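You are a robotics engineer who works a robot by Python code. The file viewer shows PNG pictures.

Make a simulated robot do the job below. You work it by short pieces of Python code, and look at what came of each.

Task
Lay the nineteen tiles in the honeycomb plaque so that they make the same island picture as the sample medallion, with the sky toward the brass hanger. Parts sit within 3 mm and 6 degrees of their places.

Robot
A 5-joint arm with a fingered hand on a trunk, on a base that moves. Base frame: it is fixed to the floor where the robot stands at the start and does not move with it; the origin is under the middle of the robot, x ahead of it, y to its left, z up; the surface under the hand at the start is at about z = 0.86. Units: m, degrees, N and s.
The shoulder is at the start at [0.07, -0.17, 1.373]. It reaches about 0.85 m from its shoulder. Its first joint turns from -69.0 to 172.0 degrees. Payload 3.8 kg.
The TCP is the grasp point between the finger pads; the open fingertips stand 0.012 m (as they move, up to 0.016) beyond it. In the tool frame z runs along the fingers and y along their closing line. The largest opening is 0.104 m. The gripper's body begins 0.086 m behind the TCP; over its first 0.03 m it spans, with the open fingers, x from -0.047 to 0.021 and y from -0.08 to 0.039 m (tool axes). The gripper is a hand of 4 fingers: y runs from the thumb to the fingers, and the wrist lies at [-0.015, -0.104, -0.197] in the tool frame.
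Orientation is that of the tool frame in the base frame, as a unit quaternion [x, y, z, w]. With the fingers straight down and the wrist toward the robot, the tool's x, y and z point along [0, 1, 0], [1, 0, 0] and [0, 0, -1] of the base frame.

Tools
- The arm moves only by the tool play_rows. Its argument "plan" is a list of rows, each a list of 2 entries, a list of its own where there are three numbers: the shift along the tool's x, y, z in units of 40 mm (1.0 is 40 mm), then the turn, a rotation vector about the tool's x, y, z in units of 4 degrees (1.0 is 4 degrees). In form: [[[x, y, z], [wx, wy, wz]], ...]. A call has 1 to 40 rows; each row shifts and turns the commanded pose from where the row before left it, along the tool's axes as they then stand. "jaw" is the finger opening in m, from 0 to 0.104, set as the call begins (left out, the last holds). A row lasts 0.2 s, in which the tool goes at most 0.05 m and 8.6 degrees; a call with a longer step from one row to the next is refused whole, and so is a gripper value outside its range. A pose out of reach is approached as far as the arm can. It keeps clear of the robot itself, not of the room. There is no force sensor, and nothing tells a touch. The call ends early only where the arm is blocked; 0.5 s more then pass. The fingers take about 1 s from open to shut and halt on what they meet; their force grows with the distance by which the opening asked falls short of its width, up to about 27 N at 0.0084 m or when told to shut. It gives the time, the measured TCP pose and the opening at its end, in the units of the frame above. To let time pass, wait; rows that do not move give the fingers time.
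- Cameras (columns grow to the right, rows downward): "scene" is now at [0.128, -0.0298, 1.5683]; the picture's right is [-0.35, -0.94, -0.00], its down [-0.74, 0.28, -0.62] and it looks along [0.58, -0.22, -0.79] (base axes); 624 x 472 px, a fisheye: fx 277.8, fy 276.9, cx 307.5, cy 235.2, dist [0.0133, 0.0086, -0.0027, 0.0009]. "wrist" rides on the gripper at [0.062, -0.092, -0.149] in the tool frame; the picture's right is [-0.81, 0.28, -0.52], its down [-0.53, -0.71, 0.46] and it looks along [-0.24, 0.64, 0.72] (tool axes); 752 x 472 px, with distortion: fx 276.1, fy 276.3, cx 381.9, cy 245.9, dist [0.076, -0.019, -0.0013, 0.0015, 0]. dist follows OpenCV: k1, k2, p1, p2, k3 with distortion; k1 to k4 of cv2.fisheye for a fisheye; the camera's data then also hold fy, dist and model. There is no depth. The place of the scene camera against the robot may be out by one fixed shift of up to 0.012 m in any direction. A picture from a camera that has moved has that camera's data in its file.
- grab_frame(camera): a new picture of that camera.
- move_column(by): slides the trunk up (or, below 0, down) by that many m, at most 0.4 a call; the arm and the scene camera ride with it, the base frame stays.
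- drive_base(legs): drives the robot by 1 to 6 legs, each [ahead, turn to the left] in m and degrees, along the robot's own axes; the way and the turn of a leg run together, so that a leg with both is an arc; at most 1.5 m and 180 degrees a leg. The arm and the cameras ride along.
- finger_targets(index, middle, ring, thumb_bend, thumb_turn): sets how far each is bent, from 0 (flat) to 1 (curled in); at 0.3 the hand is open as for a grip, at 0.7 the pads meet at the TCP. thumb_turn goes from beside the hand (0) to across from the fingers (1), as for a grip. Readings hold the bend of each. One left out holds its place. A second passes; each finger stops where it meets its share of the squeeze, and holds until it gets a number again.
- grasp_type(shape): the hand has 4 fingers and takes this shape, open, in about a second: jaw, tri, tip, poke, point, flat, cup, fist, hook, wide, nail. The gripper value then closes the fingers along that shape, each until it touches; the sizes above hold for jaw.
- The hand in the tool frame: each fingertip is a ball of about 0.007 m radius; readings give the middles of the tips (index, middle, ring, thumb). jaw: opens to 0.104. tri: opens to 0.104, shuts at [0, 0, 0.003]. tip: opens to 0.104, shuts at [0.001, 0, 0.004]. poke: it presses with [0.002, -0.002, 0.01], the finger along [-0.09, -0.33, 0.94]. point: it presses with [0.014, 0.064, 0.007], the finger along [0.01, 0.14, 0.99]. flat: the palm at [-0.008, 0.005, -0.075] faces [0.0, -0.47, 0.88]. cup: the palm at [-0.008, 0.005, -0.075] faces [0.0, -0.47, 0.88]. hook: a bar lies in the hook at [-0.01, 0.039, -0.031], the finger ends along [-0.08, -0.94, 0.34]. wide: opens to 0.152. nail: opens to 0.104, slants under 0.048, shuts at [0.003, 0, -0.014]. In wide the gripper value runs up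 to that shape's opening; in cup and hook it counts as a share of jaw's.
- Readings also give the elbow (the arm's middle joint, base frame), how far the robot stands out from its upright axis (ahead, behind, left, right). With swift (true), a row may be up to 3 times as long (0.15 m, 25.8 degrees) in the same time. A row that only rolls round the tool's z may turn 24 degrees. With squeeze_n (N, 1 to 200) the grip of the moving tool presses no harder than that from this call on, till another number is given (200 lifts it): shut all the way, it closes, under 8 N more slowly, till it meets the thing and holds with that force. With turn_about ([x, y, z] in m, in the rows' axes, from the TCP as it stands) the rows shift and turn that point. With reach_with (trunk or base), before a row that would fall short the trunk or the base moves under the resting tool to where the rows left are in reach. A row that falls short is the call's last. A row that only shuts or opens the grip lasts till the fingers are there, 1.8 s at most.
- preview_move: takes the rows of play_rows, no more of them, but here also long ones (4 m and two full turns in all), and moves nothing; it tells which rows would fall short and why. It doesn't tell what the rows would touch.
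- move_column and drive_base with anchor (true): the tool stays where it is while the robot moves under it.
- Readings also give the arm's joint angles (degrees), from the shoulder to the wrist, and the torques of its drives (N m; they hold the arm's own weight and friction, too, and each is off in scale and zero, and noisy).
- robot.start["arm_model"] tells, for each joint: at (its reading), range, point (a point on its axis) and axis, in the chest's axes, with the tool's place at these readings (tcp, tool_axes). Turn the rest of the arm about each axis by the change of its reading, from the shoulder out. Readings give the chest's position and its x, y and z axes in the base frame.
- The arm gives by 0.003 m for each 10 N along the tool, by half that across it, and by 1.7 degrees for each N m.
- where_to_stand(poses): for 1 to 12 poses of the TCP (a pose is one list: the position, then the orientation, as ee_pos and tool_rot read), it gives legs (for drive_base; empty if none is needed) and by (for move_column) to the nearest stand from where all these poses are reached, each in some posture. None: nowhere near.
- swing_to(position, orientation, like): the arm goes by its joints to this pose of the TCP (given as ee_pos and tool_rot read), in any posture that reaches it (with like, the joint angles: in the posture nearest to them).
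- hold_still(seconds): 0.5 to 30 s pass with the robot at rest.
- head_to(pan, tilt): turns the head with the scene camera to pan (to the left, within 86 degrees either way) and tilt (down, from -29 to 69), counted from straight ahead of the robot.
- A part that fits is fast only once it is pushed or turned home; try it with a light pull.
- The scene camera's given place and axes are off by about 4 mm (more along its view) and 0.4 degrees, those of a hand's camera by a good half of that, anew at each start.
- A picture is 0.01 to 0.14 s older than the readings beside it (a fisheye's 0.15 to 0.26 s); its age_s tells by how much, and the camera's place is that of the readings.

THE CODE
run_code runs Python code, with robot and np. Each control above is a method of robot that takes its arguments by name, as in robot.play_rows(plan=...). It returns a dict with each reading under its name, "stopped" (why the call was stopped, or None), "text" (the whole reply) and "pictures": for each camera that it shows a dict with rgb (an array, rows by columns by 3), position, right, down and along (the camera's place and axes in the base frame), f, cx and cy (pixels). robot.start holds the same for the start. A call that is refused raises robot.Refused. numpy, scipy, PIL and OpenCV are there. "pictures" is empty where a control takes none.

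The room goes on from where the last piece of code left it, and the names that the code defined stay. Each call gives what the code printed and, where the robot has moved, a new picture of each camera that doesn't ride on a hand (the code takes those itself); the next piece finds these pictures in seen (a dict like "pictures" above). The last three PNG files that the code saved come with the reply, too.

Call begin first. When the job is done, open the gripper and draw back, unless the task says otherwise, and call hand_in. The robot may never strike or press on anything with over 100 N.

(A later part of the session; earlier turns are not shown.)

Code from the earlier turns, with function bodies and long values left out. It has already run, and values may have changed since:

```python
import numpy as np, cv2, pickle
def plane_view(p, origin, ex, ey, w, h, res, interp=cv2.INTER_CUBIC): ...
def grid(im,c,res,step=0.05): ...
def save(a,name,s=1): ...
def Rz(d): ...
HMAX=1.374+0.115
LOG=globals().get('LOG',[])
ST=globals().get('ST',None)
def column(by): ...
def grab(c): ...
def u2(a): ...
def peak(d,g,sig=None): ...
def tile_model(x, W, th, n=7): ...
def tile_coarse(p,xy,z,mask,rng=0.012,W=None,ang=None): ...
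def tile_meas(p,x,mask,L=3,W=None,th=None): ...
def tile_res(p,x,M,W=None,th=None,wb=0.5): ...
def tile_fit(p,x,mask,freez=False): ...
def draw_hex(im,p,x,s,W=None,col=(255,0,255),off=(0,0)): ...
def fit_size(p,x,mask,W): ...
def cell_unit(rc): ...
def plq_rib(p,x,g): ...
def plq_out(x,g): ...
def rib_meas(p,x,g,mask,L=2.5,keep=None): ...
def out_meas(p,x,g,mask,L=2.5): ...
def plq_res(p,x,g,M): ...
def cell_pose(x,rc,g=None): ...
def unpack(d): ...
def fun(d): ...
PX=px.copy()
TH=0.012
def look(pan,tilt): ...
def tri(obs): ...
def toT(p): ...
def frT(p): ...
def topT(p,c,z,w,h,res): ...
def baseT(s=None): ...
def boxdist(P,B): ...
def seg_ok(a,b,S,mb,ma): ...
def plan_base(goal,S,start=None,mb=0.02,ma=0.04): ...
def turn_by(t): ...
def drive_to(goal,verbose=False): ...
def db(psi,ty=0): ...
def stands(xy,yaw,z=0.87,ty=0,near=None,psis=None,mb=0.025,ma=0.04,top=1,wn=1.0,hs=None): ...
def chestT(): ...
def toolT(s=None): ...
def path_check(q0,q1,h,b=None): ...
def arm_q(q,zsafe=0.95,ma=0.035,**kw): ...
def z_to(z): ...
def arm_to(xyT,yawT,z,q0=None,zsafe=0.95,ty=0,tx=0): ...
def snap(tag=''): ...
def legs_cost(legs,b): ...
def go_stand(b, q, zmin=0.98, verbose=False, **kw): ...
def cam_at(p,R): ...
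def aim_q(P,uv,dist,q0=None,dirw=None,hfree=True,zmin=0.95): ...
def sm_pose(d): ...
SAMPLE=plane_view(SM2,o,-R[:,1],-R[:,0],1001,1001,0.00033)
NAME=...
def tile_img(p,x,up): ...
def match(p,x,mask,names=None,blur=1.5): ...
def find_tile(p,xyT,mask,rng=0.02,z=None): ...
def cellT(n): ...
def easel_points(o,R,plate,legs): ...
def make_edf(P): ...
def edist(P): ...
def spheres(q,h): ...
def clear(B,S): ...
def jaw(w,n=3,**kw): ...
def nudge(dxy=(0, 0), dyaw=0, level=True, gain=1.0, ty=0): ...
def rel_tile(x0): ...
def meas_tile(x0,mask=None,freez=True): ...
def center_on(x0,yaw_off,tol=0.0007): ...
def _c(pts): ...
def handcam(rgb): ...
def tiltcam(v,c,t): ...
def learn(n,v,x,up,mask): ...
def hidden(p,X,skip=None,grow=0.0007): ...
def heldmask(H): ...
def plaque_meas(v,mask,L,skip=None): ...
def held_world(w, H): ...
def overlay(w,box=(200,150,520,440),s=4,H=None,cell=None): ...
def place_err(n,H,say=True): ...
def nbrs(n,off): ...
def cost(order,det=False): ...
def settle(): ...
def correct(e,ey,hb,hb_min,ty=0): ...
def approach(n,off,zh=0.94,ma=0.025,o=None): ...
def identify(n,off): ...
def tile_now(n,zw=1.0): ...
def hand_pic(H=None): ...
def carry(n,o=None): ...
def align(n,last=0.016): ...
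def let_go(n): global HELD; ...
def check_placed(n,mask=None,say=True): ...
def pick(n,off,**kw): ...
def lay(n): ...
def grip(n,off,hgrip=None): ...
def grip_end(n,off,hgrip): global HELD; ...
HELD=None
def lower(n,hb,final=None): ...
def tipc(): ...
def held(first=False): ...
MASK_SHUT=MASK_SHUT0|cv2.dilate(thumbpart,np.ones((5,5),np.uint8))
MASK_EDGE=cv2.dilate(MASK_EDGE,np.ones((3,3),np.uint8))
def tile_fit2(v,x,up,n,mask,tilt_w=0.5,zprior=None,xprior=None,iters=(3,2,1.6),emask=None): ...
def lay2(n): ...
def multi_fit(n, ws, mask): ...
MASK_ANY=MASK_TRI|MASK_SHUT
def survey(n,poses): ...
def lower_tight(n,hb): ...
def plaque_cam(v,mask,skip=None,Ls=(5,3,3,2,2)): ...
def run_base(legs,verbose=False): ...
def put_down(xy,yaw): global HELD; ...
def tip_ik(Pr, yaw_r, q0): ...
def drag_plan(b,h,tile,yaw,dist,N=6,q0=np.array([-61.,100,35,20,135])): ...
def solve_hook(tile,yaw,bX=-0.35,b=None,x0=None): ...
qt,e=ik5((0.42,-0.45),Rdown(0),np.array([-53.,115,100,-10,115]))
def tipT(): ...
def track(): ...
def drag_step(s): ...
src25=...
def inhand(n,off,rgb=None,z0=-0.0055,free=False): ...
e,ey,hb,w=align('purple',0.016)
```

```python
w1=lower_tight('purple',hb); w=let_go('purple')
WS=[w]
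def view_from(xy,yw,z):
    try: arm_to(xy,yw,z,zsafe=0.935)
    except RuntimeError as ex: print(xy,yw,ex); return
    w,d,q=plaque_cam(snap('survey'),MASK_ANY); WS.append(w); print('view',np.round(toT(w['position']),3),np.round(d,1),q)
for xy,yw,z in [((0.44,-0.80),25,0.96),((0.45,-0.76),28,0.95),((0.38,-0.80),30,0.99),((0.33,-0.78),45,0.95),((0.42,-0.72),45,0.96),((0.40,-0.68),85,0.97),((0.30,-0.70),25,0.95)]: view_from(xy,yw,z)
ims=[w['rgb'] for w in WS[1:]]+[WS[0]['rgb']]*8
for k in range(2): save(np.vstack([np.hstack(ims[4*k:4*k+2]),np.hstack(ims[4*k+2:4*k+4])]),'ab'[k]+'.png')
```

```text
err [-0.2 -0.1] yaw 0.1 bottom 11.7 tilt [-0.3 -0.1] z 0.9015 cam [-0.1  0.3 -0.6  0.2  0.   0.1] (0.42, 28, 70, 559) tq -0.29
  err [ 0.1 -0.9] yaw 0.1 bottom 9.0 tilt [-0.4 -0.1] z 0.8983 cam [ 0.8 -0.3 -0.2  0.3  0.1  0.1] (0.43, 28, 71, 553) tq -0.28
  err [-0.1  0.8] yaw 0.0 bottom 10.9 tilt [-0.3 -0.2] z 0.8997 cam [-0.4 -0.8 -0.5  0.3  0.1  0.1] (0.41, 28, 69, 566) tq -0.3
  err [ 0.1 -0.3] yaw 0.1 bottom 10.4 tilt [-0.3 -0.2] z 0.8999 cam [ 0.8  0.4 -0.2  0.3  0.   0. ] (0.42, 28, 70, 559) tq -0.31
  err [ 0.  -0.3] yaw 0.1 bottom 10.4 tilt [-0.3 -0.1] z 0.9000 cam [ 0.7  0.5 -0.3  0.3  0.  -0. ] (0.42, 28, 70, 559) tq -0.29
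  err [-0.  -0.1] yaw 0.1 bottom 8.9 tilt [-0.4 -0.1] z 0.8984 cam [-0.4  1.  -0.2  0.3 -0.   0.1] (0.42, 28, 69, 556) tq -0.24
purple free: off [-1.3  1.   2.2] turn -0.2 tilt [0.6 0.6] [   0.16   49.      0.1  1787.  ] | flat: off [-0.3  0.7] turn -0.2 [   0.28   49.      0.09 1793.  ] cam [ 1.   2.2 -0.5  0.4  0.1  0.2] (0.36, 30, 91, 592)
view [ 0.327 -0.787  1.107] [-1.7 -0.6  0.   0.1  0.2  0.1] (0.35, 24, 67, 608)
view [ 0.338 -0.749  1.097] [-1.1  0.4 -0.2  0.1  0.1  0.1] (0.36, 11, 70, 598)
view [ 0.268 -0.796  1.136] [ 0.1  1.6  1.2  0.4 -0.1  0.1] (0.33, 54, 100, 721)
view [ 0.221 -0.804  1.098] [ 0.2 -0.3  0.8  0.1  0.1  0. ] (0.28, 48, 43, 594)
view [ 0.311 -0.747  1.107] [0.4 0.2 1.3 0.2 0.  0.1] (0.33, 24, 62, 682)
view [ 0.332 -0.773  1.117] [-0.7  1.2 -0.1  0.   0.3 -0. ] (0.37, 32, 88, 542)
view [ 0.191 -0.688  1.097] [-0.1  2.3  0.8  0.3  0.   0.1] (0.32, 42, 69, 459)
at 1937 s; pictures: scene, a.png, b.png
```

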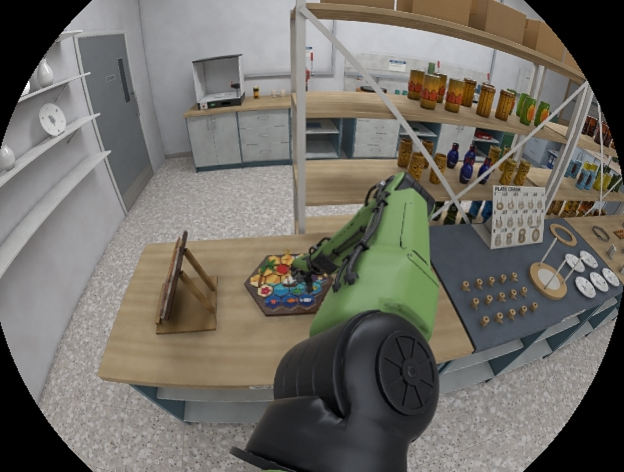

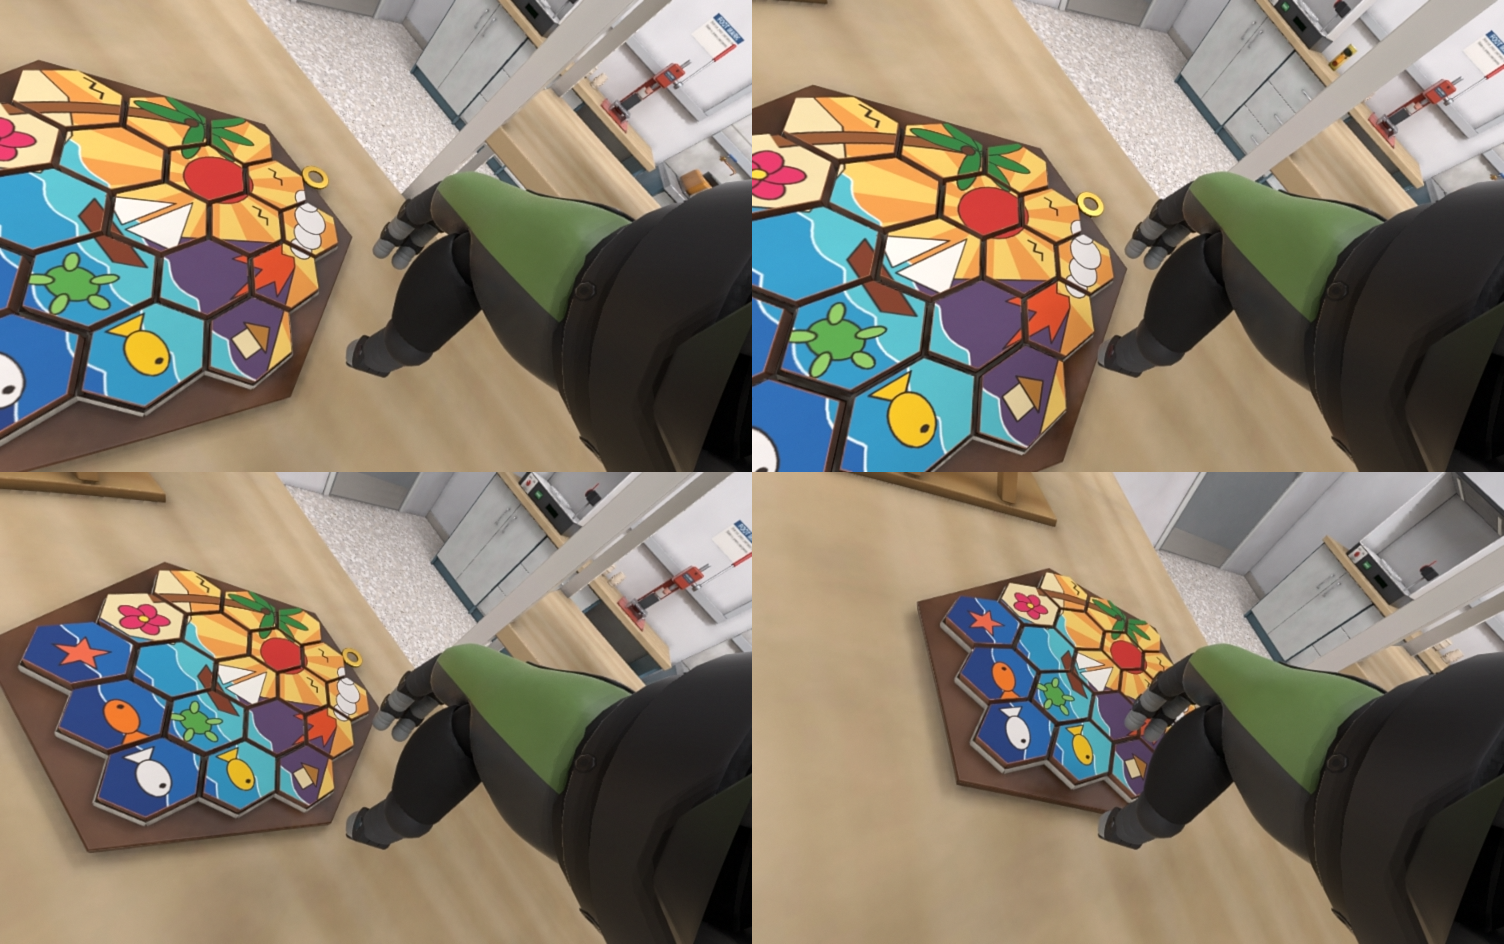

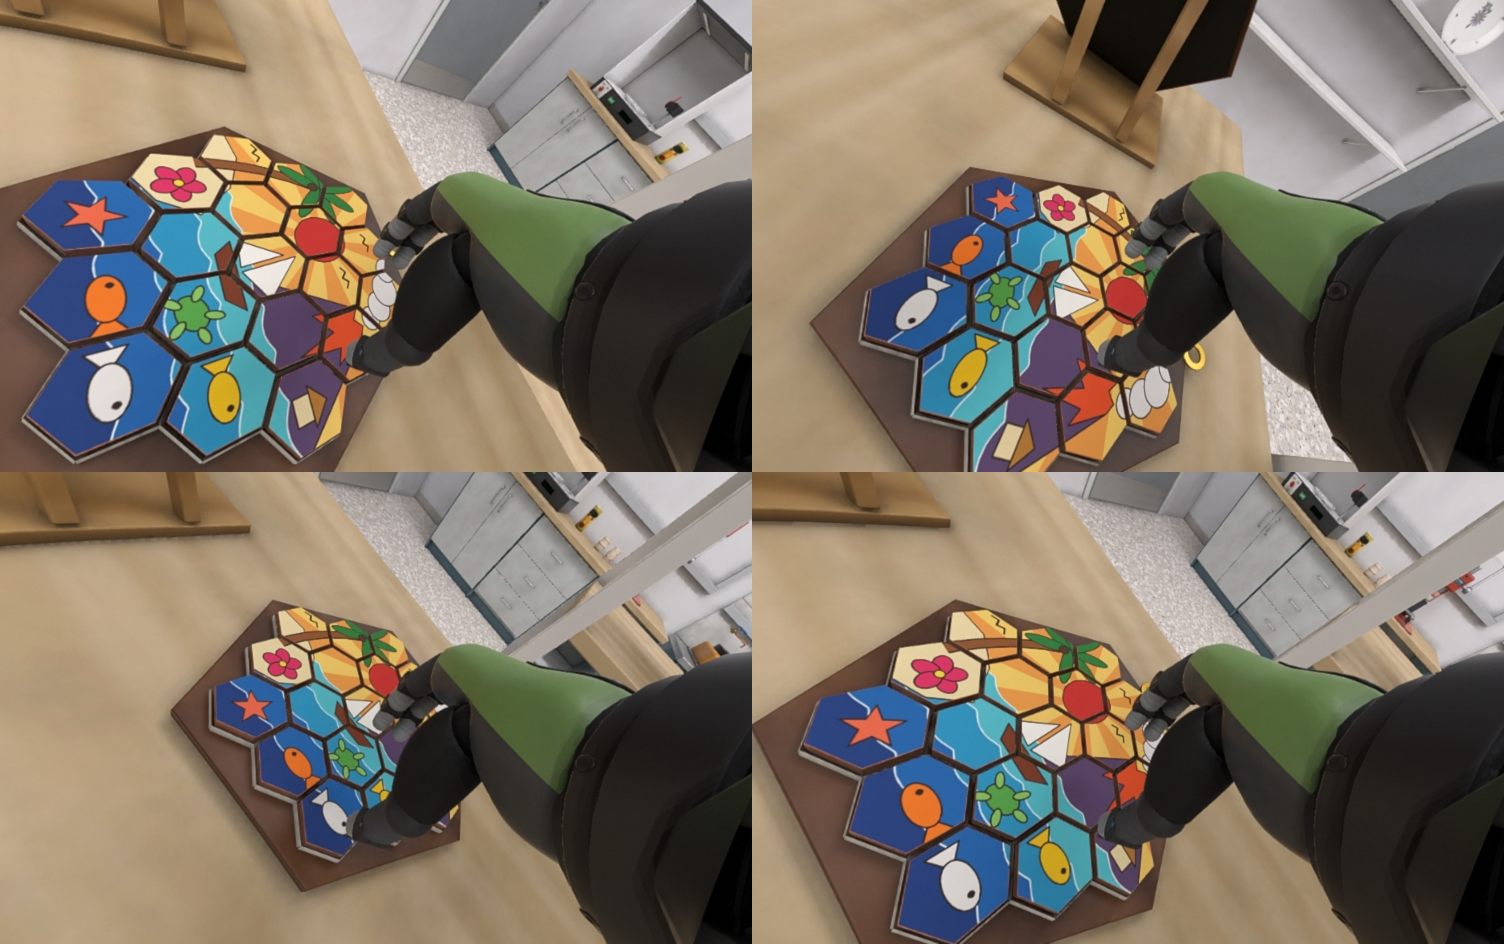

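```python
for xy,yw,z in [((0.43,-0.62),-5,0.96),((0.44,-0.53),80,0.97)]:
    os_=stands(xy,yw,z,wn=0.2,ma=0.04)
    os_=[o for o in stands(xy,yw,z,wn=0.3,ma=0.04,top=10) if o[1][0]<0]
    if not os_: print('no stand',xy,yw); continue
    go_stand(os_[0][1],os_[0][2]); view_from(xy,yw,z)
for n in NAME:
    r_=multi_fit(n,WS,MASK_ANY); print('%-7s'%n,NAME[n],'off mm',np.round(r_[0],1),'turn %.1f'%r_[1],'tilt',np.round(r_[2],1),'views',r_[3])
w=WS[3]; Rp=Rz(PX[3]); A=plane_view(w,PX[:3]+[0,0,TH],-Rp[:,1],-Rp[:,0],1001,1001,0.00033)
save(np.hstack([SAMPLE,A]),'a.png',0.8); save(np.hstack([w['rgb'] for w in WS[-2:]]),'b.png')
```

```text
no stand (0.43, -0.62) -5
view [ 0.365 -0.613  1.119] [ 0.9 -0.3 -1.1  0.   0.  -0.1] (0.38, 9, 45, 227)
palm    (0, 0) off mm [-1.2 -0.2  0.6] turn -0.6 tilt [ 0.3 -0.4] views 8
bird2   (0, 1) off mm [-0.7 -0.3  0.5] turn -0.2 tilt [ 0.4 -0.8] views 6
cloud   (0, 2) off mm [-1.5  0.4  0.8] turn -0.2 tilt [ 0.1 -0.3] views 5
crown   (1, 0) off mm [-0.6 -0.   0.7] turn 0.6 tilt [ 0.1 -0.5] views 8
red     (1, 1) off mm [-1.   0.1  0.2] turn 0.2 tilt [ 1.3 -0.1] views 9
bird1   (1, 2) off mm [-0.7  0.5  0.2] turn 0.1 tilt [ 0.5 -0.5] views 6
lava    (1, 3) off mm [-1.5  0.1  0.6] turn 0.9 tilt [-0.2 -0.6] views 6
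trunk   (2, 0) off mm [-0.4 -0.3  0.5] turn 0.6 tilt [ 0.2 -0.4] views 9
ray     (2, 1) off mm [-1.1 -0.1  0.4] turn 0.1 tilt [ 0.5 -0.8] views 9
sail    (2, 2) off mm [-0.4 -0.1  0.2] turn 0.6 tilt [ 0.5 -0.6] views 8
purple  (2, 3) off mm [-0.5  0.6  0.6] turn -0.1 tilt [ 0.5 -0.6] views 7
house   (2, 4) off mm [-0.7  0.1  0.5] turn 0.3 tilt [ 1.4 -1. ] views 7
flower  (3, 0) off mm [-0.2 -0.8  0.3] turn 0.6 tilt [ 0.2 -0.3] views 9
sea     (3, 1) off mm [-0.4 -0.8  0.2] turn 0.7 tilt [ 0.7 -0.8] views 9
turtle  (3, 2) off mm [ 0.  -0.1  0. ] turn 0.3 tilt [ 0.6 -0.5] views 8
yfish   (3, 3) off mm [0.2 0.4 0.1] turn 0.1 tilt [-0.3 -0.3] views 7
star    (4, 0) off mm [ 0.3 -0.6  0.1] turn 0.4 tilt [ 0.9 -0.6] views 7
ofish   (4, 1) off mm [-0.2 -0.3 -0.5] turn -0.7 tilt [ 0.4 -0.3] views 6
wfish   (4, 2) off mm [ 0.   0.  -0.4] turn 0.0 tilt [-0.  -0.9] views 8
at 1951 s; pictures: scene, a.png, b.png
```

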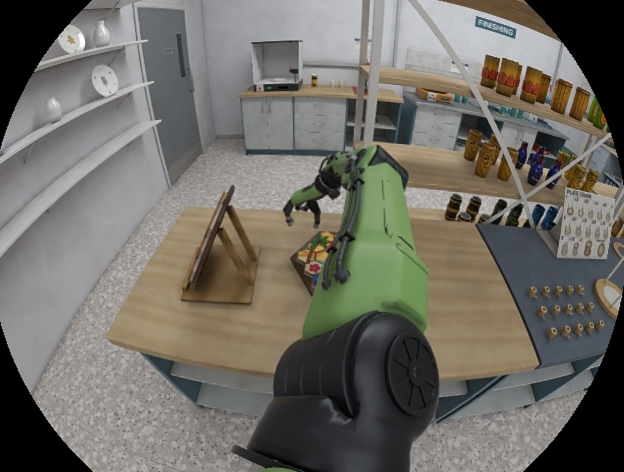

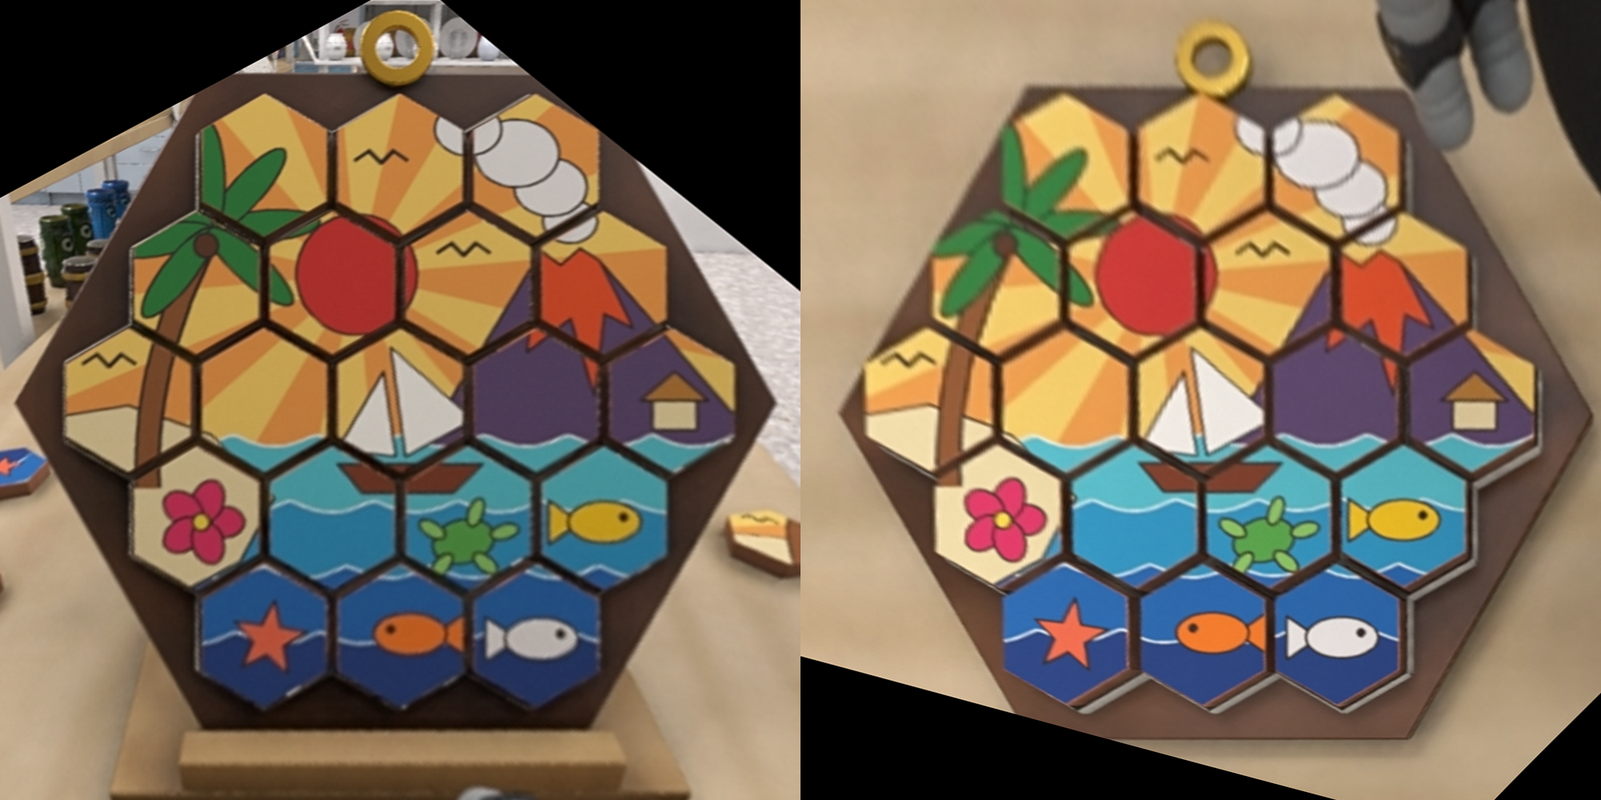

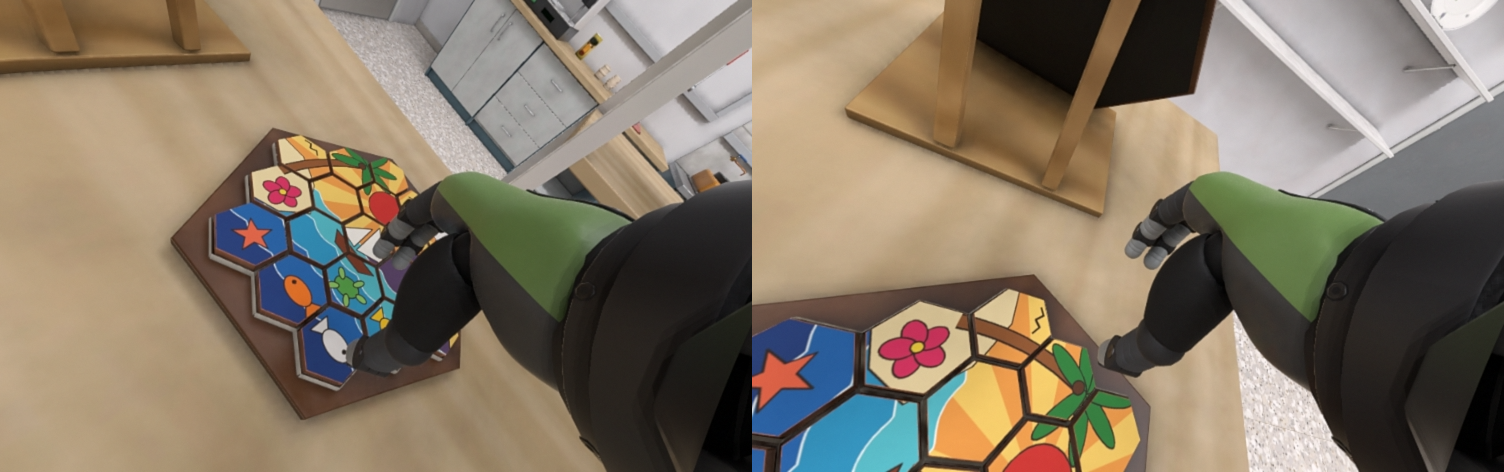

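```python
column(HMAX-0.004-ST['chest position'][2]); jaw(0.104,5)
print(go_stand(np.array([-0.75,-0.55,20.]),qt)); settle(); print(toolT())
sc_=look(-25,42); save(grid(topT(sc_,(0.35,-0.55),0.86,1300,800,0.0011),(0.35,-0.55),0.0011,0.1),'a.png')
print('stopped calls:',[(s_['time_s'],s_['stopped']) for s_ in LOG if s_['stopped']])
```

```text
[-0.7542 -0.563  20.4   ]
[-0.2064 -0.8334  1.0833 20.5137]
stopped calls: []
at 1975 s; pictures: scene, a.png
```

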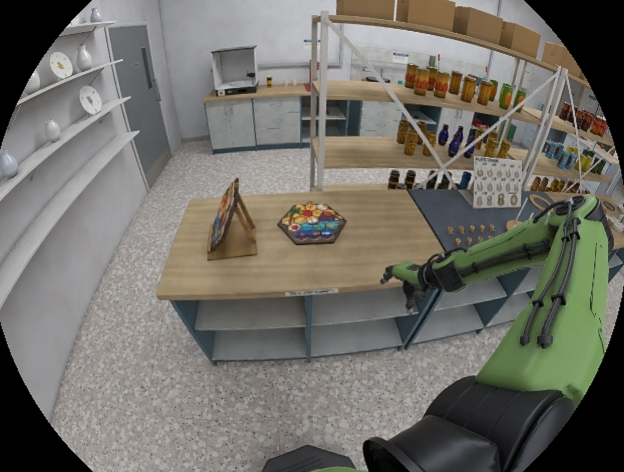

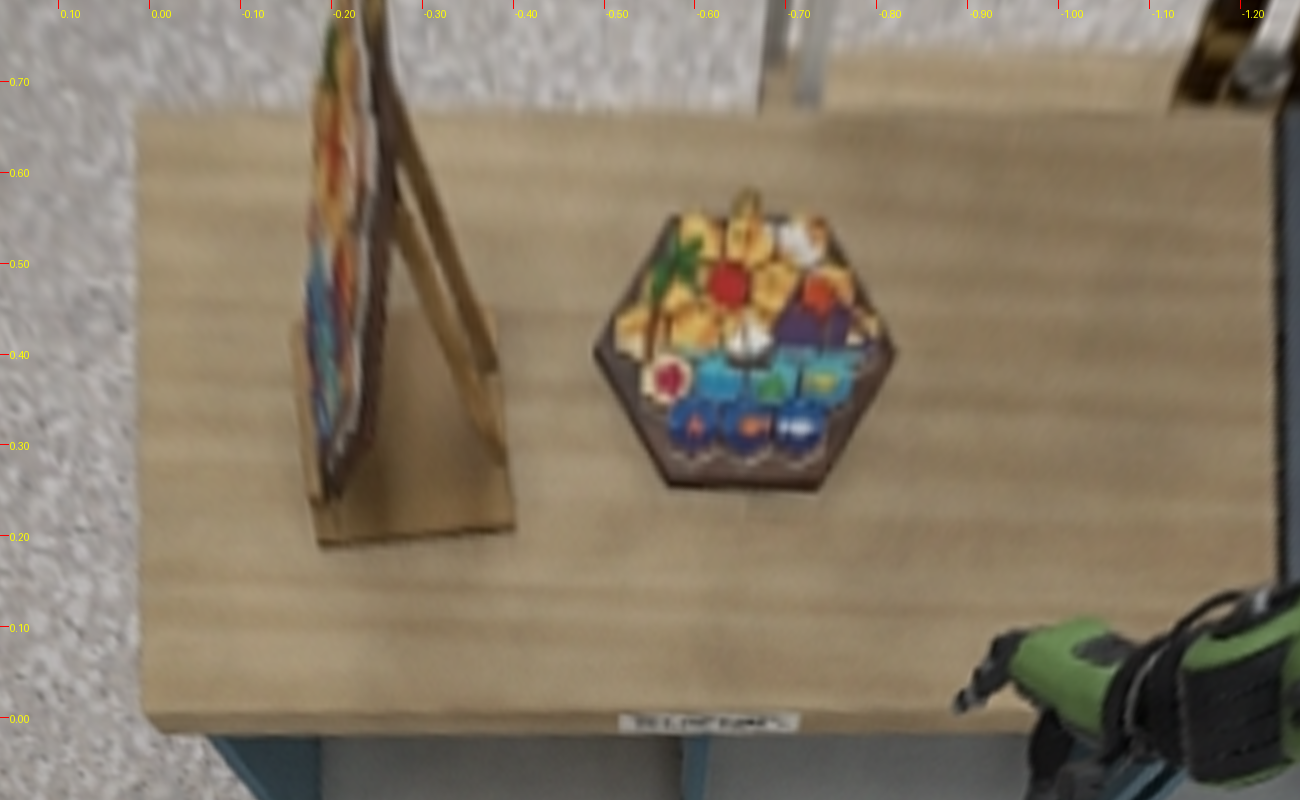

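Request:
hand_in()

```text
Handed in.
```

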